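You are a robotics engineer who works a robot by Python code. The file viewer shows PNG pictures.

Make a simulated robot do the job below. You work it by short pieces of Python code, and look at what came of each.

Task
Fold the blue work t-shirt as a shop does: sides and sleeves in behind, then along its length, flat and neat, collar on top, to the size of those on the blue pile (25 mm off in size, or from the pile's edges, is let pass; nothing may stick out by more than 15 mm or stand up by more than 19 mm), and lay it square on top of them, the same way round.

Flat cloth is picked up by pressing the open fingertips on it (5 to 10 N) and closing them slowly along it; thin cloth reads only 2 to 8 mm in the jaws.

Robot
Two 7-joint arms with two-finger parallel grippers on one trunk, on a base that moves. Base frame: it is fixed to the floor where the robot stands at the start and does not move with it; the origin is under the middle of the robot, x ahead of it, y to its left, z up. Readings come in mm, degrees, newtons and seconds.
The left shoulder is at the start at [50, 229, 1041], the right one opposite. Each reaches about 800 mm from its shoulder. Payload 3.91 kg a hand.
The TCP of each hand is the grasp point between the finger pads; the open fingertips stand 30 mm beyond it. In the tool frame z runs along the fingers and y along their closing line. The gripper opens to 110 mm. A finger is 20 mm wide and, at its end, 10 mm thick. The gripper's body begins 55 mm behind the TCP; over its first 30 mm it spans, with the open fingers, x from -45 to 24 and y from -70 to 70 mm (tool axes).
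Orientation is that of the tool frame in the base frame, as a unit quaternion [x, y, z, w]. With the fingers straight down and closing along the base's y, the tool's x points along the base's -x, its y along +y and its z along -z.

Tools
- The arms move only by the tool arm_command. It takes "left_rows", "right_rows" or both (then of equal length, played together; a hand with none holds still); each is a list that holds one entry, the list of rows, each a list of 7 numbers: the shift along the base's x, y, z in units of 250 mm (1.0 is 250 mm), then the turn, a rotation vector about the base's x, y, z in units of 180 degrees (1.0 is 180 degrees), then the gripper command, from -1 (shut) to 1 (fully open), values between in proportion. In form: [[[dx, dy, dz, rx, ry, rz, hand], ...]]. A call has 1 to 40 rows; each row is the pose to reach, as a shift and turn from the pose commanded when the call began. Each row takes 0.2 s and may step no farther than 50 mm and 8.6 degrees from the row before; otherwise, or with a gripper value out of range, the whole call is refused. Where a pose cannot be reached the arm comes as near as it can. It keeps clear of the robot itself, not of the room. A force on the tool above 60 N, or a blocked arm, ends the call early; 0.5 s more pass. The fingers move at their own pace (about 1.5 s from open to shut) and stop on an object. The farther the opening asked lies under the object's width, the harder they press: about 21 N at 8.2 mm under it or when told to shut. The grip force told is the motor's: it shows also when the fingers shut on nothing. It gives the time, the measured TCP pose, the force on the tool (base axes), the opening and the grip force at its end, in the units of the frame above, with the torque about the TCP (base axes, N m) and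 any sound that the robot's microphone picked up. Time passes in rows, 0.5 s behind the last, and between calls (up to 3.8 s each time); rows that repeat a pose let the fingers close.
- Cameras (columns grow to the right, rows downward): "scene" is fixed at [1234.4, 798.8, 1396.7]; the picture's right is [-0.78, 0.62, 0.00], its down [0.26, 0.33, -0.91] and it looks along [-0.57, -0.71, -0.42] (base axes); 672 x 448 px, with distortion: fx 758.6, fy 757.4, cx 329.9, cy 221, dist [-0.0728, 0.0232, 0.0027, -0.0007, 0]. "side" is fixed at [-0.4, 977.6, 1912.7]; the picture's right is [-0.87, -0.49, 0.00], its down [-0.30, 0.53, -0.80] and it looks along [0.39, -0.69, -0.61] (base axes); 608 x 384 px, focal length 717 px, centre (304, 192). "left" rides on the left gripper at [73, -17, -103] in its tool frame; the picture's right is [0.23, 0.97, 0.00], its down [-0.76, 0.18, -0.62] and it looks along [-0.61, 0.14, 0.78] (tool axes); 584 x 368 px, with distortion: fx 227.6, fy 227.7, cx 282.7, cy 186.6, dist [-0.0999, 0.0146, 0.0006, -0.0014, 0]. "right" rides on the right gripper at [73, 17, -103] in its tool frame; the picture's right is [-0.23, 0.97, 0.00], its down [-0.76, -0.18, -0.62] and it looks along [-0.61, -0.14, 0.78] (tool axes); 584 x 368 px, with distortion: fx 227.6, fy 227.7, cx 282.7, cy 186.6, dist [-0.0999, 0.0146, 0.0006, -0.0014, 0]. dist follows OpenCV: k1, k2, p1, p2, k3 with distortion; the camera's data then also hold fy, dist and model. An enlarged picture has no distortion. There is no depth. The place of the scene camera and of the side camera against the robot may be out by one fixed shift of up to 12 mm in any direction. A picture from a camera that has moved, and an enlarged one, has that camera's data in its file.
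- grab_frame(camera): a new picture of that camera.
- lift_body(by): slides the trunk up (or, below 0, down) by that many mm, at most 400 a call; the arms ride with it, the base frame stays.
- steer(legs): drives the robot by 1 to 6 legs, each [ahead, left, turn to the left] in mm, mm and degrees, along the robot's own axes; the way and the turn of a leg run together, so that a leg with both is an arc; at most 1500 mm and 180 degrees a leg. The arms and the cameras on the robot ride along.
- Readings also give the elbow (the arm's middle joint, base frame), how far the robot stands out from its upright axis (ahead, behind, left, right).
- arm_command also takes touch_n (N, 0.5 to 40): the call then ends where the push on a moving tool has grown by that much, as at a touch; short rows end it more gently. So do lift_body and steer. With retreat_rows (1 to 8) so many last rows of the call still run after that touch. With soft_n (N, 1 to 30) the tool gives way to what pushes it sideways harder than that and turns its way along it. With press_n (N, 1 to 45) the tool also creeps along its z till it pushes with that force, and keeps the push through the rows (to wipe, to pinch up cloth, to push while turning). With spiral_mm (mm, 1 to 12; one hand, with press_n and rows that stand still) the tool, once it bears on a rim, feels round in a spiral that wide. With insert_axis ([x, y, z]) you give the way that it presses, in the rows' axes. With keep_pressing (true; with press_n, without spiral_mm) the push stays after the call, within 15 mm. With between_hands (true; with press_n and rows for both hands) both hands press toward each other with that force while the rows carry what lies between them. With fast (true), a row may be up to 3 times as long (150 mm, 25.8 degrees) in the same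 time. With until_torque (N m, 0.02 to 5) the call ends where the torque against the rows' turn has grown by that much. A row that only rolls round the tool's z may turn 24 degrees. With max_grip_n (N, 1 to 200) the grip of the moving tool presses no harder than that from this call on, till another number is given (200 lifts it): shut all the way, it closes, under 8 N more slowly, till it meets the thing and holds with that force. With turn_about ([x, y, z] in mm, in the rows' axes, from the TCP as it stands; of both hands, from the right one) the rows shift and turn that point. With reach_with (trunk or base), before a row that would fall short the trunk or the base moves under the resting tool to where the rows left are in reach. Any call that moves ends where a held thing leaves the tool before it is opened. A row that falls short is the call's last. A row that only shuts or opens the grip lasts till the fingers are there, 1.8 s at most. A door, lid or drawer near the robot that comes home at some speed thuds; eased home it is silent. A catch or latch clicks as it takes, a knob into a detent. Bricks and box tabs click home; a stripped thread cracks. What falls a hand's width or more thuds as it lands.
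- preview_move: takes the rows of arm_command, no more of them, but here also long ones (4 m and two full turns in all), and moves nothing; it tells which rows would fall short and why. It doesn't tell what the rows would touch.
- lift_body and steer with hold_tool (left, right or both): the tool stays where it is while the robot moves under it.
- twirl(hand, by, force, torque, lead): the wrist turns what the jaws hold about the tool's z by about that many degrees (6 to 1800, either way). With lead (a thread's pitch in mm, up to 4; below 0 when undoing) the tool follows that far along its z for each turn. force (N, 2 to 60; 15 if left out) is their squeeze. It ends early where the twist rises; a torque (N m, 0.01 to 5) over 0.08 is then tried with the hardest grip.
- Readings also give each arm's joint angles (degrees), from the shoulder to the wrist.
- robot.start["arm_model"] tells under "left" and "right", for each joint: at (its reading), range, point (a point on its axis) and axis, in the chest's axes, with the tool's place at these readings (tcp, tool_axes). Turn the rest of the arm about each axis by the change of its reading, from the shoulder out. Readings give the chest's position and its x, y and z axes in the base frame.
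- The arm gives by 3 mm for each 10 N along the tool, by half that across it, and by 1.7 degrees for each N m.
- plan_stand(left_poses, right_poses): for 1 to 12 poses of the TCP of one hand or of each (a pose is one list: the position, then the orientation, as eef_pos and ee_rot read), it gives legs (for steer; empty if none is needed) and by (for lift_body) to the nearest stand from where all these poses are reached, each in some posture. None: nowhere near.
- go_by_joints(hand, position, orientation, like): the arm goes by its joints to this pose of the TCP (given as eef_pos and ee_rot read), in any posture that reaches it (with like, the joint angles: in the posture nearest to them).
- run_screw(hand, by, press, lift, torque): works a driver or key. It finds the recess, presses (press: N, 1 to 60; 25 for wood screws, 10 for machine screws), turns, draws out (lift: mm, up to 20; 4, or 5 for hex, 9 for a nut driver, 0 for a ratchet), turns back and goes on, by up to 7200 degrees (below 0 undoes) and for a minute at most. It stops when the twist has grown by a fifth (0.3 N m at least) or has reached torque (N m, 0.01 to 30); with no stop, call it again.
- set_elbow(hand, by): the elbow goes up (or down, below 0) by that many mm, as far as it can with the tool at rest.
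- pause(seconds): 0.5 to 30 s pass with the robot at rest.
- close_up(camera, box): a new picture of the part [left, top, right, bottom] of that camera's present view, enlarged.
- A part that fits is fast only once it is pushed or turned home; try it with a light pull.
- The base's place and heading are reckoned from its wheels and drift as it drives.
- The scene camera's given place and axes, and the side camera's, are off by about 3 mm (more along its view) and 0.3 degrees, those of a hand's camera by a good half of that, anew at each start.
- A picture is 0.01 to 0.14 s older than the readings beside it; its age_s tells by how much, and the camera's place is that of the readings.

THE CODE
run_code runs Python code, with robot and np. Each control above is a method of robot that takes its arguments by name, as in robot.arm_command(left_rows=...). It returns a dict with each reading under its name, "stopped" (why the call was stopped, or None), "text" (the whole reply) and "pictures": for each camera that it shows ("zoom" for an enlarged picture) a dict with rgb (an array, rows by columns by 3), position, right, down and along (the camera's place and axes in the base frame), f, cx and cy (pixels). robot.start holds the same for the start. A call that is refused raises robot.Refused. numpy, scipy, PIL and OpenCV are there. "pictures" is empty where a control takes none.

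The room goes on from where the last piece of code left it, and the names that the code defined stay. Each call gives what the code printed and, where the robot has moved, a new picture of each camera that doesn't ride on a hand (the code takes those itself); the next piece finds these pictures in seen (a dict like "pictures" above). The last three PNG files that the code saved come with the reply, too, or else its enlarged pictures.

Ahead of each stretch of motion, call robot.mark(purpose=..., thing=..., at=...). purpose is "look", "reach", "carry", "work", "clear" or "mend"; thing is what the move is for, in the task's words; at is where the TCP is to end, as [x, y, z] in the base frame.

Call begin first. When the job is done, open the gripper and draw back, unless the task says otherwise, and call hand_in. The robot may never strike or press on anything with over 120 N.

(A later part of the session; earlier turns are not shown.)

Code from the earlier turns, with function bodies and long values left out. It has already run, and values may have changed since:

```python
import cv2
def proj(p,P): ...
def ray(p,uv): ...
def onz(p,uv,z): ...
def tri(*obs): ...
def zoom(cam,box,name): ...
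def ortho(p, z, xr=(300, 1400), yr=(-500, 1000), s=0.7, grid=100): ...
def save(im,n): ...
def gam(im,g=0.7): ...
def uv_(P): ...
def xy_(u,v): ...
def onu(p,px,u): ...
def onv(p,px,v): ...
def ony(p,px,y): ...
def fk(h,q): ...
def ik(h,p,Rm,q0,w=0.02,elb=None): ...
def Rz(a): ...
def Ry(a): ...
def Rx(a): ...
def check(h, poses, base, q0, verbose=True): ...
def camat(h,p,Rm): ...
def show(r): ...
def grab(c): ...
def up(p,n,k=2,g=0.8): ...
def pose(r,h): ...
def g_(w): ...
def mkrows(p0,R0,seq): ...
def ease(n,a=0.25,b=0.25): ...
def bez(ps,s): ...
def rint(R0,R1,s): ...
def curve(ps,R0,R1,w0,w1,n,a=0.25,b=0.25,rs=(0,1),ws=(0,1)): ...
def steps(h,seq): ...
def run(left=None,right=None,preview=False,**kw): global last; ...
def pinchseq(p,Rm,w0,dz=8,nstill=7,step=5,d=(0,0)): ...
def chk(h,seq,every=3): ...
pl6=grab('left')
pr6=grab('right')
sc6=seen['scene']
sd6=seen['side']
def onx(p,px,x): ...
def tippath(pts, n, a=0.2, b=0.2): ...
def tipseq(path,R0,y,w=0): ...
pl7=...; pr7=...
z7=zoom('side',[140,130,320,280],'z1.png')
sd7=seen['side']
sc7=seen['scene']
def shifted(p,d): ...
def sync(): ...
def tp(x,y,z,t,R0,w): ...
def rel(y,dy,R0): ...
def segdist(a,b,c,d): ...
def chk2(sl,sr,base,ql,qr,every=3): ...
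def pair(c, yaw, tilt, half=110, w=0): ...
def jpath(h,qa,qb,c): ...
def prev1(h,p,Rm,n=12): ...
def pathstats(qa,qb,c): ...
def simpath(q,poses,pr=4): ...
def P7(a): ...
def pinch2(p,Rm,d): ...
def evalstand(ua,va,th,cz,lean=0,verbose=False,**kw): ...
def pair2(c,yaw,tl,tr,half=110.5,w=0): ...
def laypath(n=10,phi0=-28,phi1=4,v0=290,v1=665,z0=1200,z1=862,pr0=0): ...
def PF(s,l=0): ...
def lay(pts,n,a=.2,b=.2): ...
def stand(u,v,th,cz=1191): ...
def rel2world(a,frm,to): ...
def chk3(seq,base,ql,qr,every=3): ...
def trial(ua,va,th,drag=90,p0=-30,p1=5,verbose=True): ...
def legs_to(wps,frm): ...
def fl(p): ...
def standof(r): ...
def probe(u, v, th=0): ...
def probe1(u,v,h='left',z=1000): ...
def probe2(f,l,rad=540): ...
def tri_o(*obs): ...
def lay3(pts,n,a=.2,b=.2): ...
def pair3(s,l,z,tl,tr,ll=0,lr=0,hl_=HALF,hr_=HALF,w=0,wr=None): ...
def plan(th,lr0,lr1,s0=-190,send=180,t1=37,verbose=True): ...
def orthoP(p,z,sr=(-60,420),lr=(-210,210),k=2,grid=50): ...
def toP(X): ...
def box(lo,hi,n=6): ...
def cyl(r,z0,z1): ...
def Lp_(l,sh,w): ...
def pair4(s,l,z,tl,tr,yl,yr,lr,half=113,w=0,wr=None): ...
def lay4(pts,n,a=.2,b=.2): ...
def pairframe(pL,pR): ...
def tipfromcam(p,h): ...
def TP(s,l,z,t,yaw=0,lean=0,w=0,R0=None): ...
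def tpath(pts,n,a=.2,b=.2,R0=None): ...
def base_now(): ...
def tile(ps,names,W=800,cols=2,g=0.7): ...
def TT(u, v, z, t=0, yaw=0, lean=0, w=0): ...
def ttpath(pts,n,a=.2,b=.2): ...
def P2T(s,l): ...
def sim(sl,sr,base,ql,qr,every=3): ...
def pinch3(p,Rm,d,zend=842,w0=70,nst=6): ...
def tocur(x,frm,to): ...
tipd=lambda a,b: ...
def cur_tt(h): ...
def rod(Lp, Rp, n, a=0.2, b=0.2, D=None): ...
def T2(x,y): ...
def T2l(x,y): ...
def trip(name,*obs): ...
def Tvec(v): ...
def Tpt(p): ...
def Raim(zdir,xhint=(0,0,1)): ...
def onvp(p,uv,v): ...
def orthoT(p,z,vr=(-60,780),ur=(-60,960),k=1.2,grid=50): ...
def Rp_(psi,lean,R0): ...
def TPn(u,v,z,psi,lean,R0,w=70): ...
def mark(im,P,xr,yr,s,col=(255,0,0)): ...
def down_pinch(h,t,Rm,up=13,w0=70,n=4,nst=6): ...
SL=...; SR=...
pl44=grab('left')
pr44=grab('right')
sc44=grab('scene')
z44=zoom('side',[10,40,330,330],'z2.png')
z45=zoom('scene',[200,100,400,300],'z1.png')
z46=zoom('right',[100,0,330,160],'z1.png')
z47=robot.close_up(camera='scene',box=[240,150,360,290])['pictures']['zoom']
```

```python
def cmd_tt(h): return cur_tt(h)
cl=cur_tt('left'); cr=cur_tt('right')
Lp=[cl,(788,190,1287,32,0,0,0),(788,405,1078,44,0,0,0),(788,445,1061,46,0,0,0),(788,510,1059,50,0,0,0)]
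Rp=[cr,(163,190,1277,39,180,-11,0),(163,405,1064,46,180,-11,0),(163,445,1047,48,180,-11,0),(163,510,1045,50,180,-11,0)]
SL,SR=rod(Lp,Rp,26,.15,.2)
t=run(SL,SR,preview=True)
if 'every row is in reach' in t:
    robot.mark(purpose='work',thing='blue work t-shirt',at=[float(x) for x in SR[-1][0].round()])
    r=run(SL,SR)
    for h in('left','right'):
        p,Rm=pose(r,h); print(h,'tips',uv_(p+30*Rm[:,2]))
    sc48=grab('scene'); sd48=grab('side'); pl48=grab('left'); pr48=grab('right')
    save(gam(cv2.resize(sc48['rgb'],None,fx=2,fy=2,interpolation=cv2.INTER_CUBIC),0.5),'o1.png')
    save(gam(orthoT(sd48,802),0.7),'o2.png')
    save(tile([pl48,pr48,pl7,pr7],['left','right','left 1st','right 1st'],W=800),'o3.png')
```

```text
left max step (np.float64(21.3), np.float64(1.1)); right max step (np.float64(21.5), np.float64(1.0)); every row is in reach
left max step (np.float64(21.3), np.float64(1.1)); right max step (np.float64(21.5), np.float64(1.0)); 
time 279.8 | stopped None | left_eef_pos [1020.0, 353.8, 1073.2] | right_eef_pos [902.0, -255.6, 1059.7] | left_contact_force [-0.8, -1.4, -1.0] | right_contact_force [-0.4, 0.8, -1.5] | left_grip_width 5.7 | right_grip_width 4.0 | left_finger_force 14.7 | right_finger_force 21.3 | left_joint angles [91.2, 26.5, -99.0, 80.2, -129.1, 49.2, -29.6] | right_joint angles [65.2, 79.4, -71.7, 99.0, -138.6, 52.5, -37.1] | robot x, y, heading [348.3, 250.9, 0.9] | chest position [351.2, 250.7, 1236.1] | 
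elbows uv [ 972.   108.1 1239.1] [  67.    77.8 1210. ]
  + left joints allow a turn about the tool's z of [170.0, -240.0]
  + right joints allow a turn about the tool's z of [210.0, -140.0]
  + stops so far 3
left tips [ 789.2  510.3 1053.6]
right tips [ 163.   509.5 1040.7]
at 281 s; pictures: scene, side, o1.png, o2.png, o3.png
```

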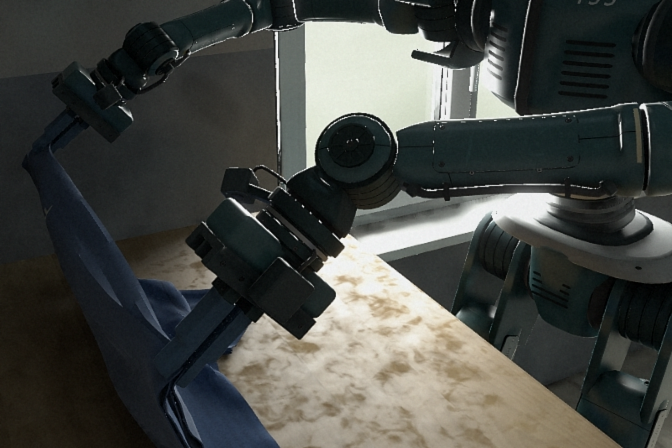

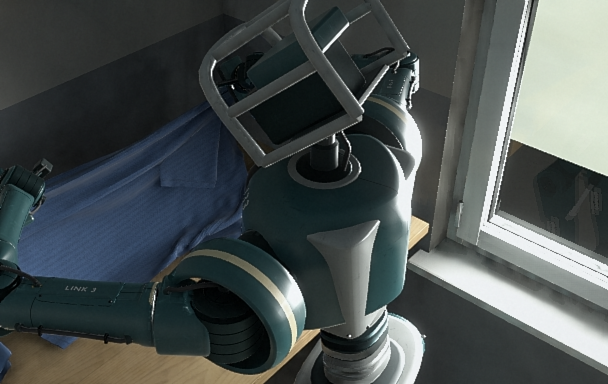

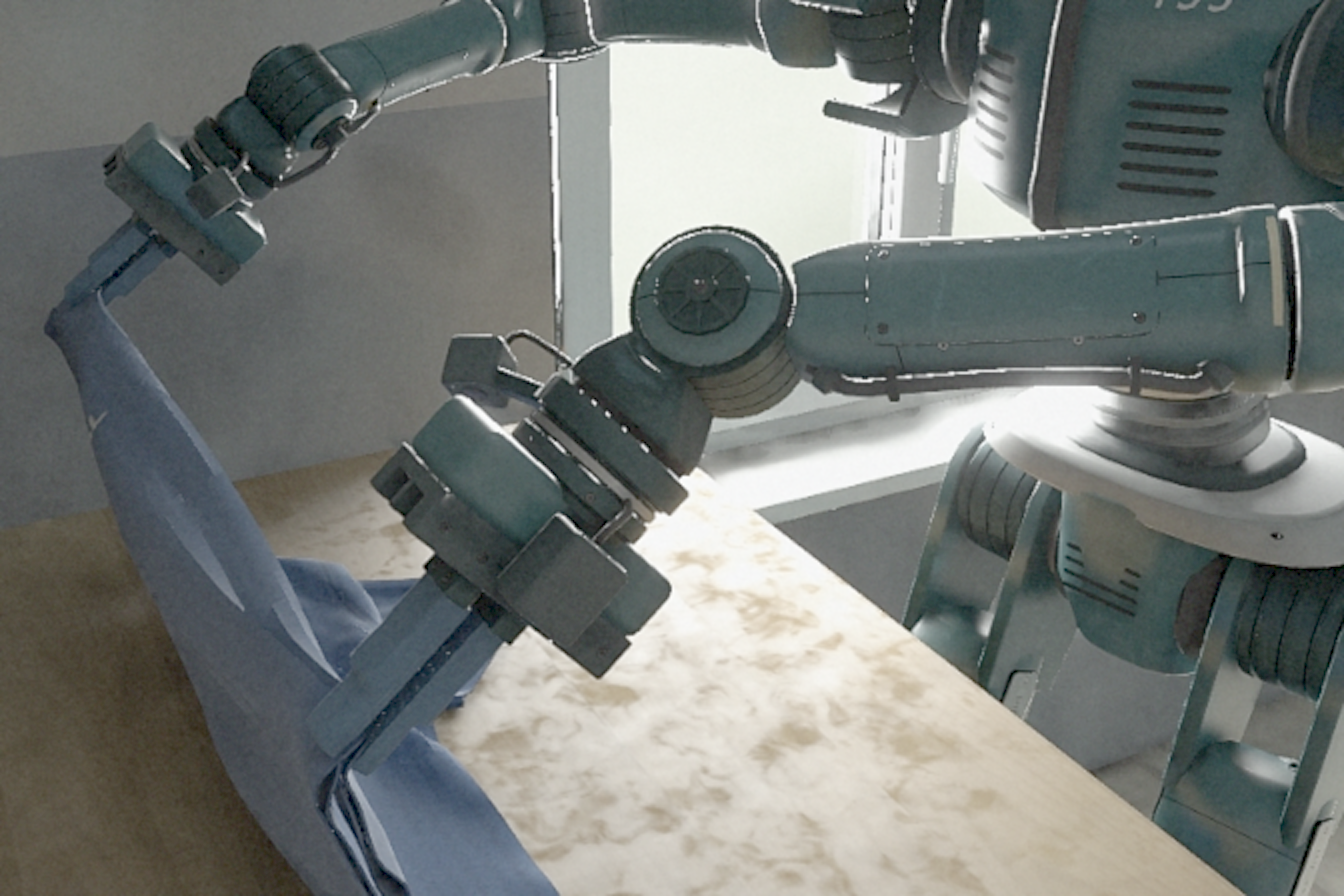

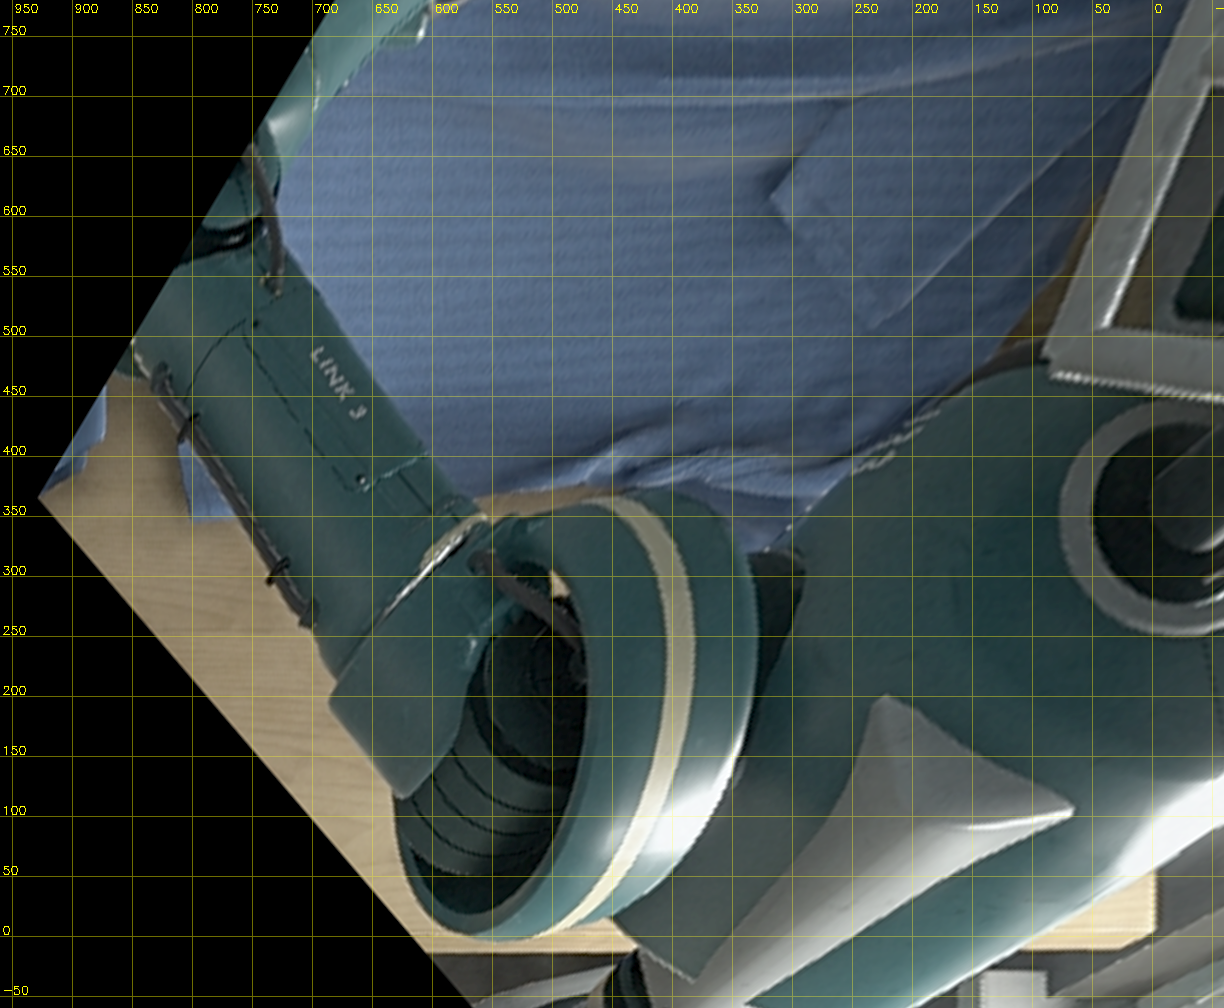

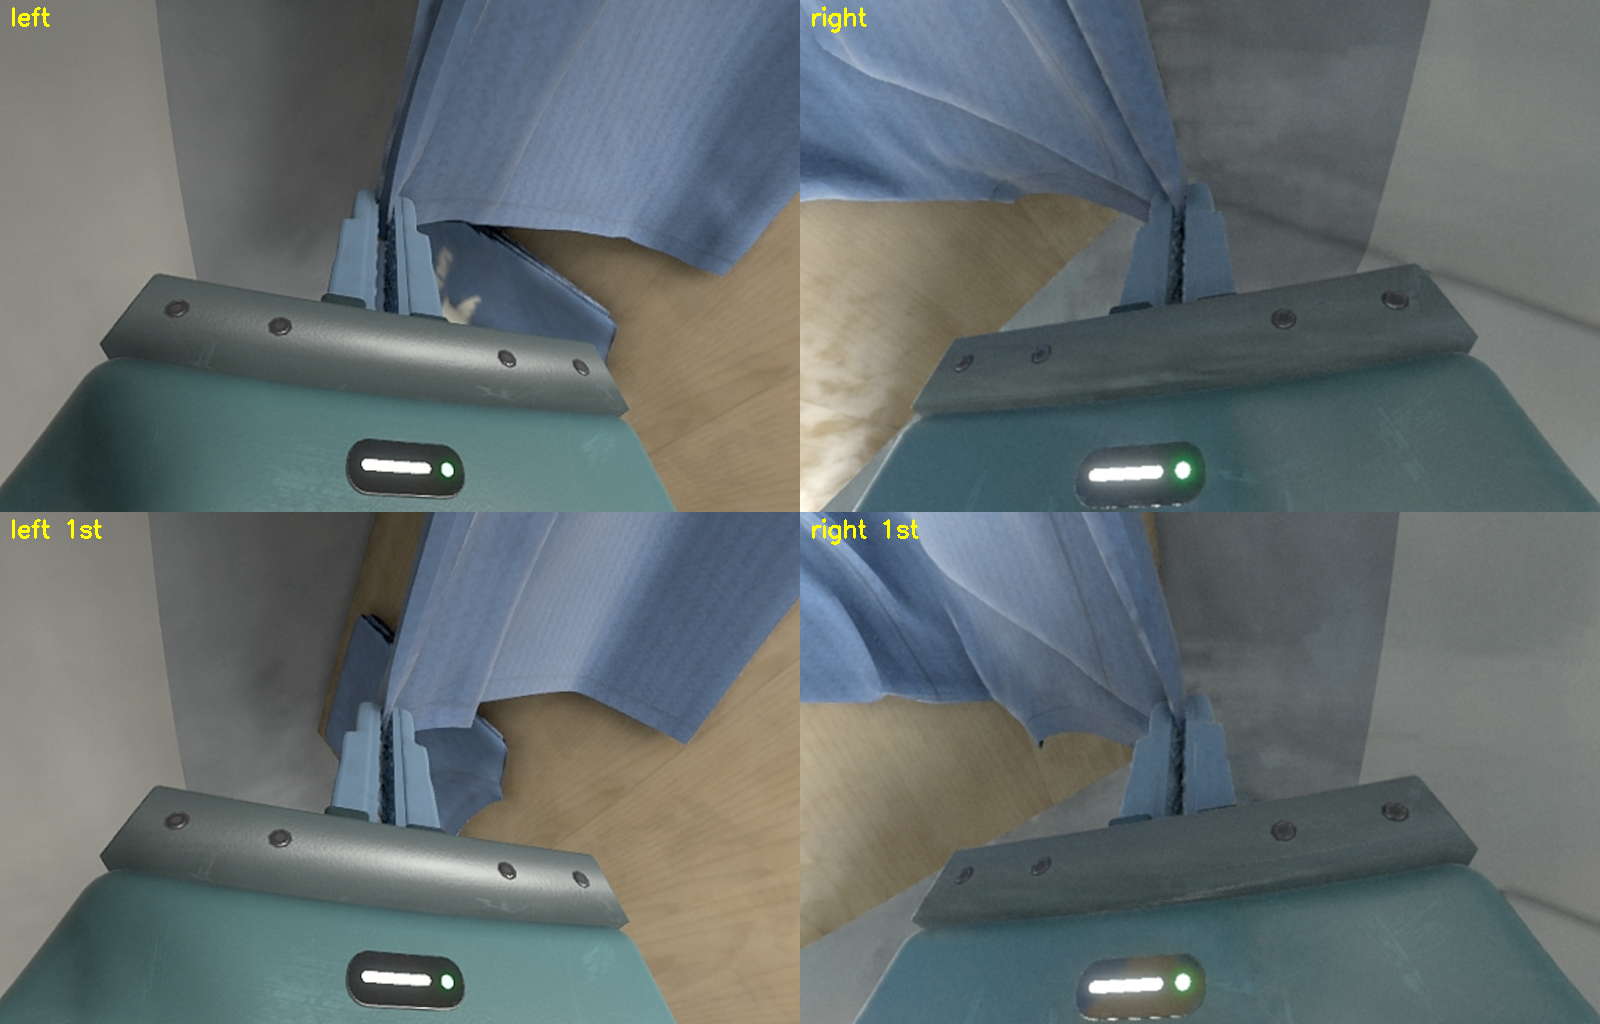

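```python
za=robot.close_up(camera='scene',box=[110,250,290,390])['pictures']['zoom']
zb=robot.close_up(camera='right',box=[0,0,220,160])['pictures']['zoom']
zc=robot.close_up(camera='side',box=[150,190,270,280])['pictures']['zoom']
save(tile([za,zb,zc,z7],['scene','right','side','first fold'],W=900,g=0.6),'o1.png')
save(gam(orthoT(sd7,802),0.7),'o2.png')
save(gam(cv2.resize(sc7['rgb'],None,fx=2,fy=2,interpolation=cv2.INTER_CUBIC),0.5),'o3.png')
```

```text
at 281 s; pictures: o1.png, o2.png, o3.png
```

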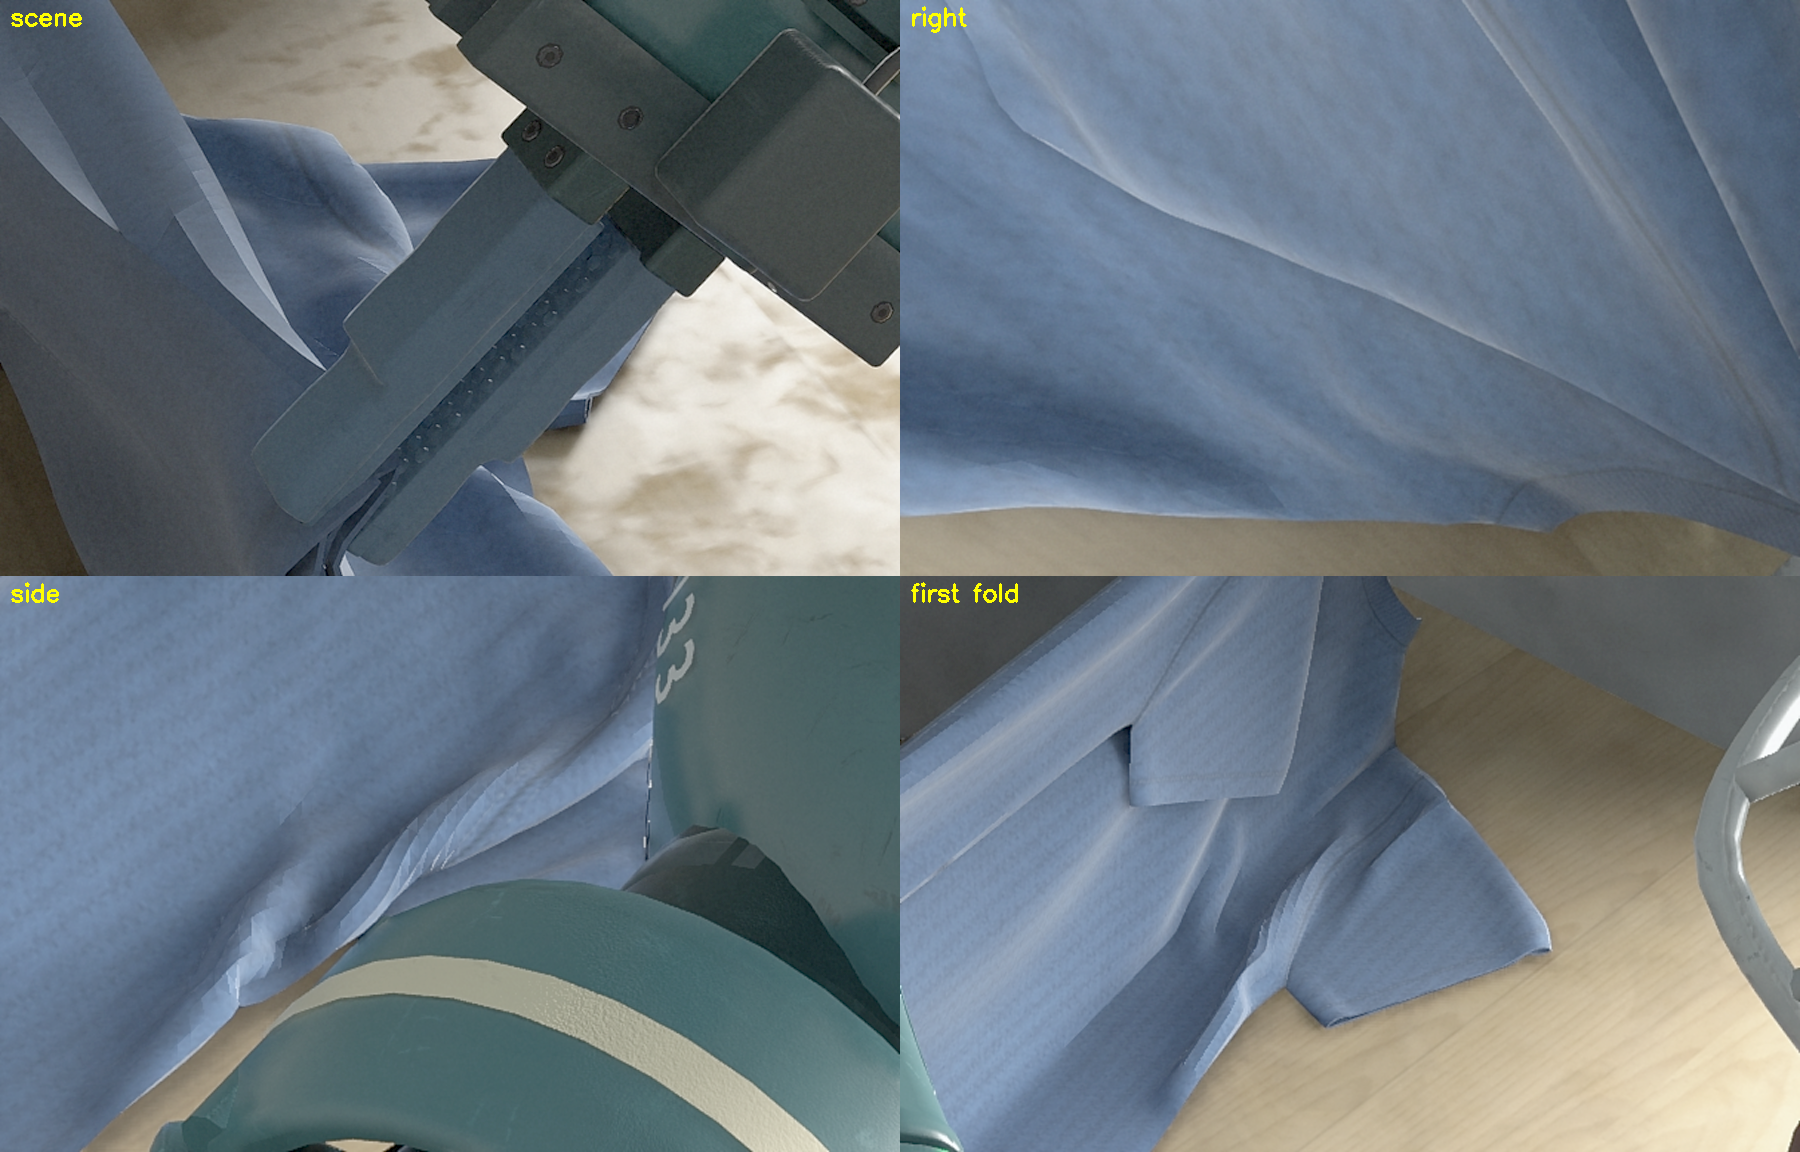

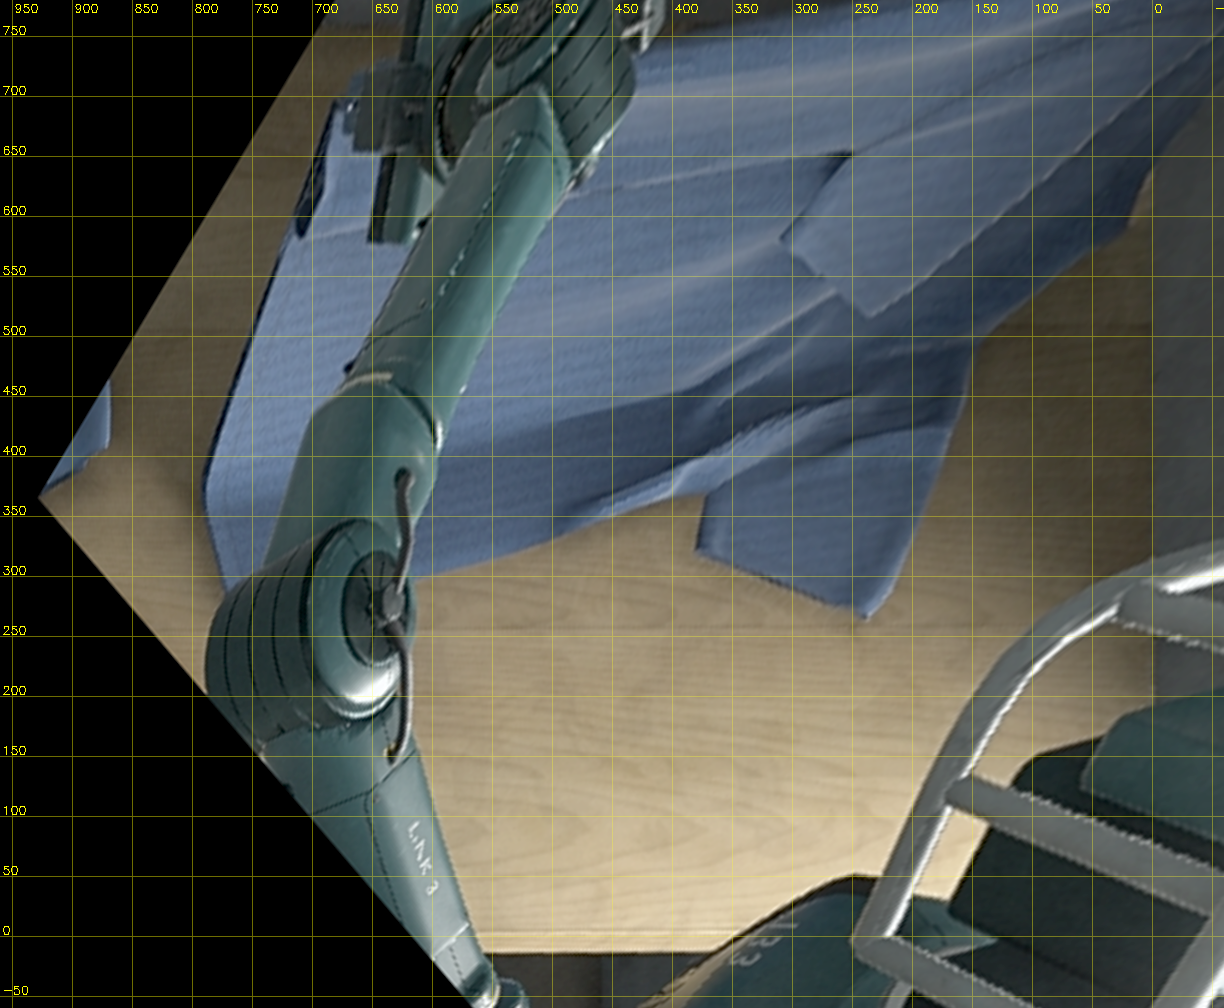

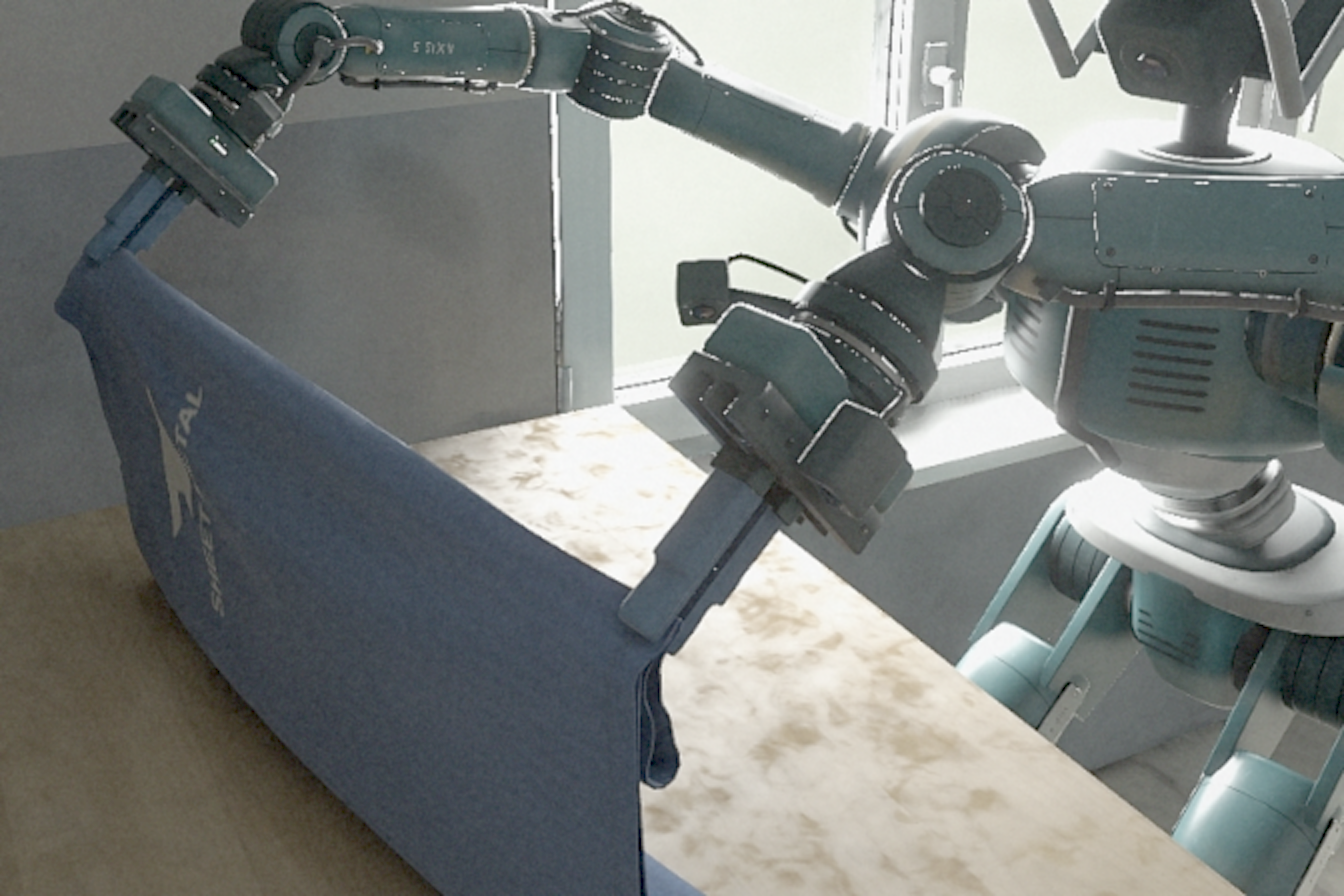

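```python
cl=cur_tt('left'); cr=cur_tt('right')
Lp=[cl,(789,575,1064,52,0,0,0)]; Rp=[cr,(162,577,1050,52,180,-11,0)]
SL,SR=rod(Lp,Rp,6,.3,.3)
robot.mark(purpose='work',thing='blue work t-shirt',at=[float(x) for x in SR[-1][0].round()])
r=run(SL,SR)
for h in('left','right'):
    p,Rm=pose(r,h); print(h,'tips',uv_(p+30*Rm[:,2]))
sc49=grab('scene'); sd49=grab('side'); pl49=grab('left'); pr49=grab('right')
za=robot.close_up(camera='scene',box=[60,240,280,410])['pictures']['zoom']
zc=robot.close_up(camera='side',box=[130,170,270,280])['pictures']['zoom']
save(tile([za,zc,pl49,pr49],['scene','side','left','right'],W=900,g=0.6),'o1.png')
save(gam(orthoT(sd49,802),0.7),'o2.png')
```

```text
left max step (np.float64(15.3), np.float64(0.5)); right max step (np.float64(15.7), np.float64(0.5)); 
time 282.3 | stopped None | left_eef_pos [1082.8, 341.7, 1077.9] | right_eef_pos [967.2, -268.9, 1064.1] | left_contact_force [-0.6, -1.8, -1.1] | right_contact_force [-0.3, 1.1, -1.6] | left_grip_width 5.7 | right_grip_width 4.0 | left_finger_force 14.7 | right_finger_force 20.8 | left_joint angles [89.5, 16.0, -97.5, 58.4, -122.9, 42.4, -40.9] | right_joint angles [70.3, 68.6, -73.6, 82.3, -137.5, 49.0, -43.5] | robot x, y, heading [348.3, 250.9, 0.9] | chest position [351.1, 250.6, 1236.4] | 
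elbows uv [ 922.2  135.9 1231. ] [  97.7  125.7 1198. ]
  + left joints allow a turn about the tool's z of [140.0, -240.0]
  + right joints allow a turn about the tool's z of [250.0, -140.0]
  + stops so far 3
left tips [ 789.5  574.9 1059.2]
right tips [ 162.2  576.7 1045.9]
at 283 s; pictures: scene, side, o1.png, o2.png
```

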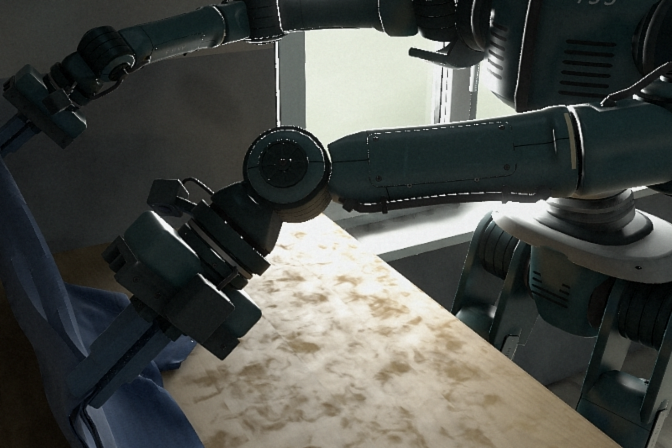

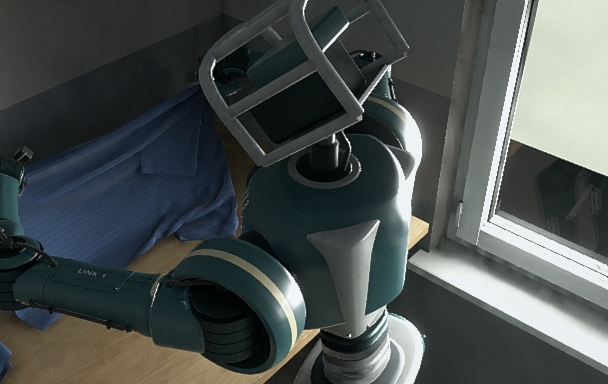

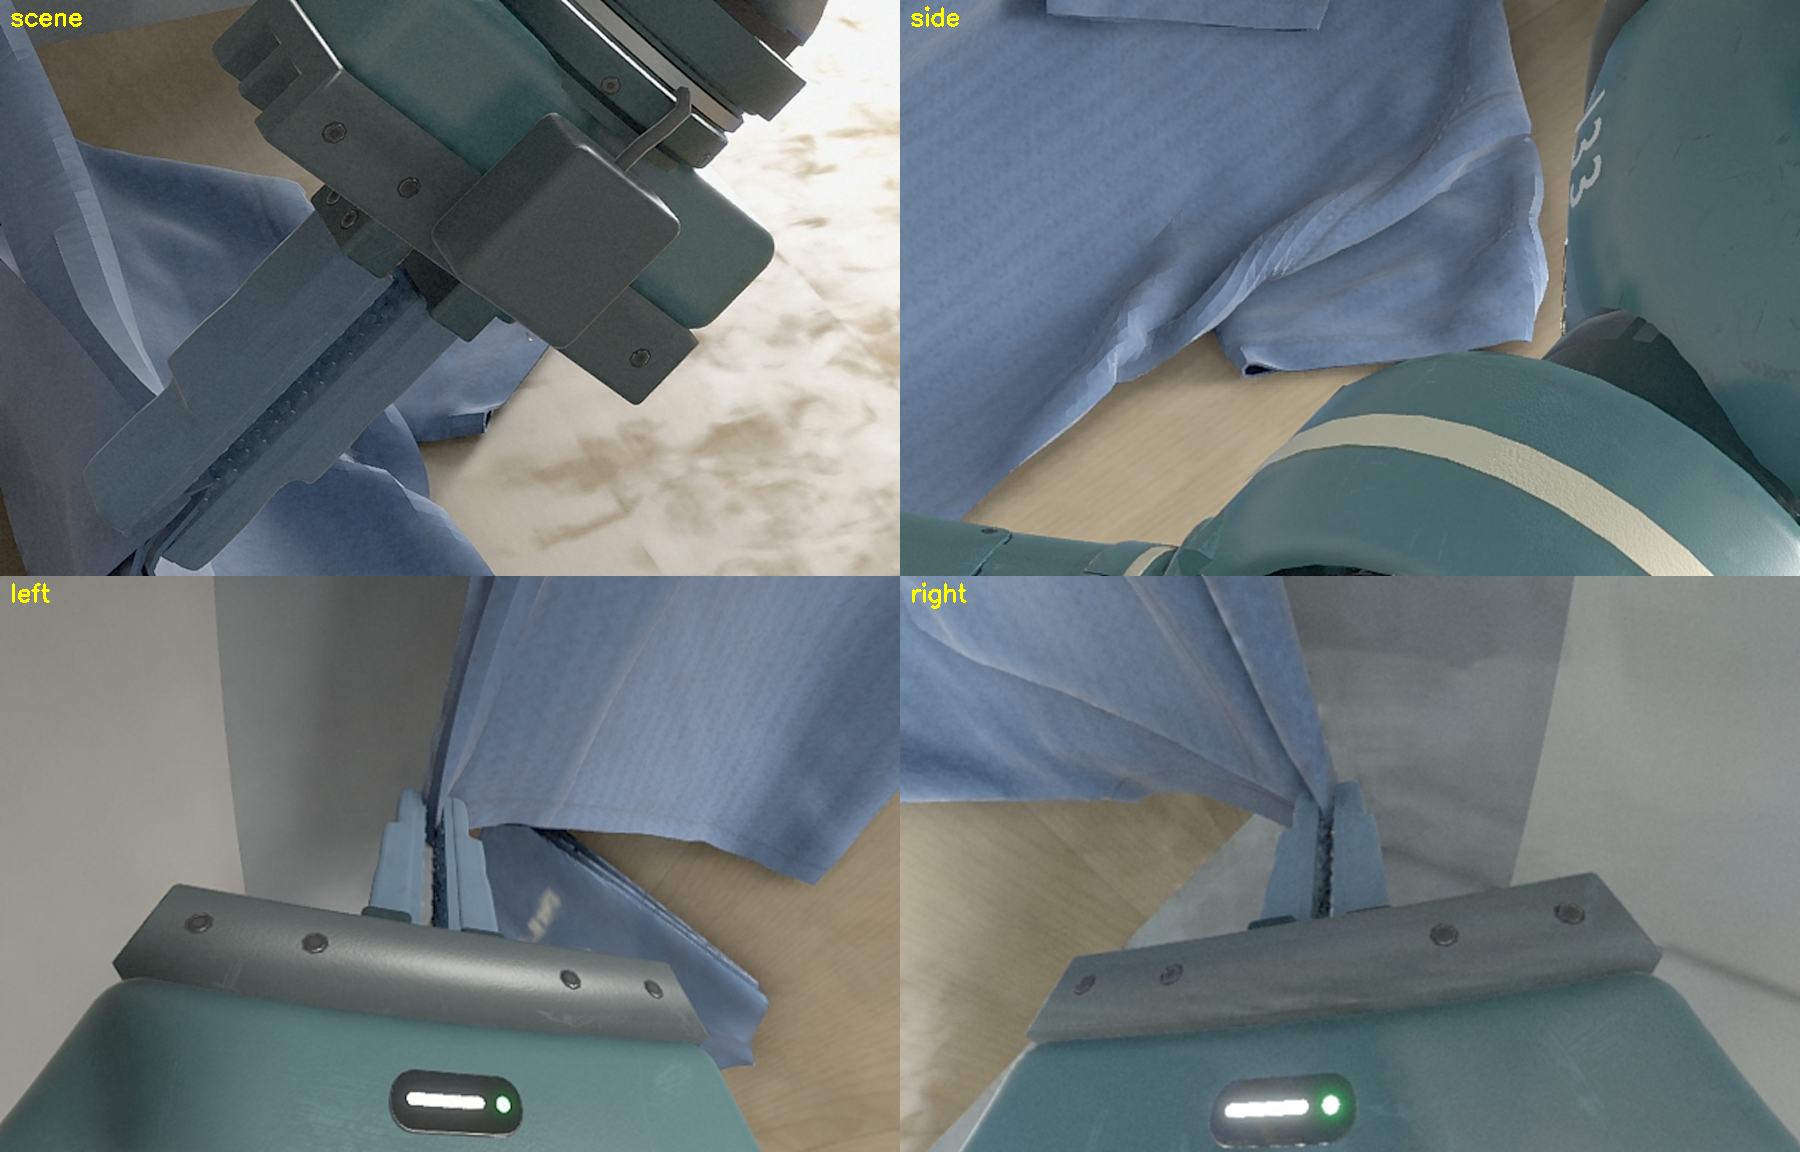

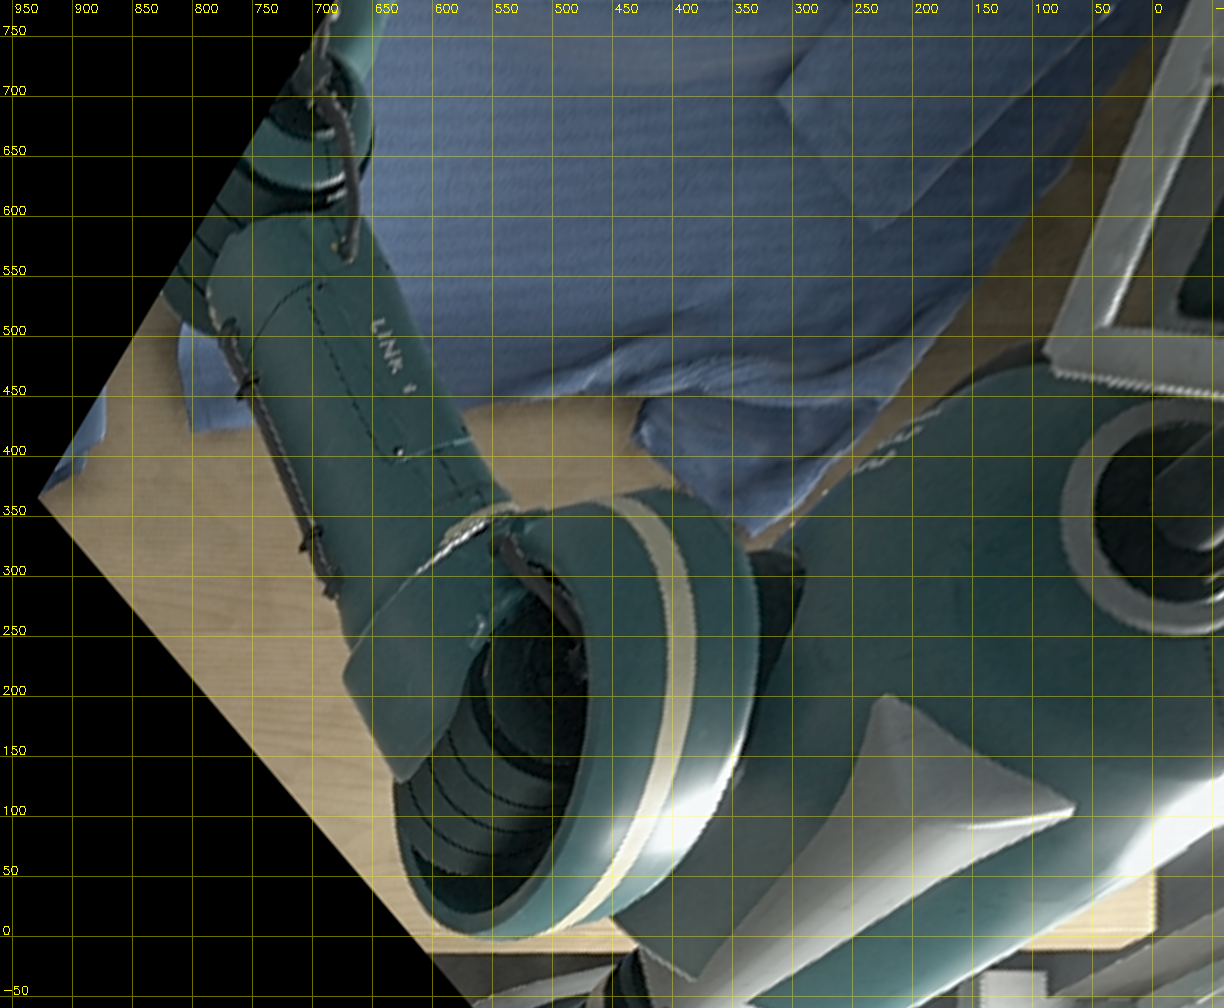

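```python
cl=cur_tt('left'); cr=cur_tt('right')
Lp=[cl,(792,440,1120,46,0,0,0),(794,280,1240,38,0,0,0),(794,165,1322,30,0,0,0)]
Rp=[cr,(160,440,1110,47,180,-11,0),(157,280,1232,42,180,-11,0),(157,165,1314,39,180,-11,0)]
SL,SR=rod(Lp,Rp,18,.2,.3)
t=run(SL,SR,preview=True)
if 'every row is in reach' in t:
    robot.mark(purpose='mend',thing='blue work t-shirt',at=[float(x) for x in SR[-1][0].round()])
    r=run(SL,SR)
    sc50=grab('scene'); z50=zoom('side',[10,40,330,330],'z2.png'); pl50=grab('left'); pr50=grab('right')
    save(tile([pl50,pr50,pl6,pr6],['left','right','left 1st','right 1st'],W=800),'o1.png')
    save(gam(cv2.resize(sc50['rgb'],None,fx=2,fy=2,interpolation=cv2.INTER_CUBIC),0.5),'o2.png')
    save(tile([z50,sd6],['now','1st'],W=900),'o3.png')
```

```text
left max step (np.float64(36.6), np.float64(1.9)); right max step (np.float64(36.7), np.float64(1.2)); every row is in reach
left max step (np.float64(36.6), np.float64(1.9)); right max step (np.float64(36.7), np.float64(1.2)); 
time 286.7 | stopped None | left_eef_pos [688.8, 422.7, 1342.9] | right_eef_pos [565.2, -196.0, 1332.2] | left_contact_force [-0.5, -2.3, -1.1] | right_contact_force [0.2, 2.2, -1.5] | left_grip_width 5.6 | right_grip_width 4.0 | left_finger_force 14.5 | right_finger_force 21.1 | left_joint angles [132.3, 50.4, -76.3, 120.2, -68.7, 100.3, -26.3] | right_joint angles [80.0, 122.2, -20.6, 129.8, -71.8, 101.5, -59.4] | robot x, y, heading [348.3, 250.9, 0.9] | chest position [351.1, 250.8, 1235.7] | 
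elbows uv [1049.1  -41.9 1382.1] [  55.4 -150.2 1282.1]
  + left joints allow a turn about the tool's z of [150.0, -210.0]
  + right joints allow a turn about the tool's z of [240.0, -110.0]
  + stops so far 3
at 288 s; pictures: scene, side, o1.png, o2.png, o3.png
```

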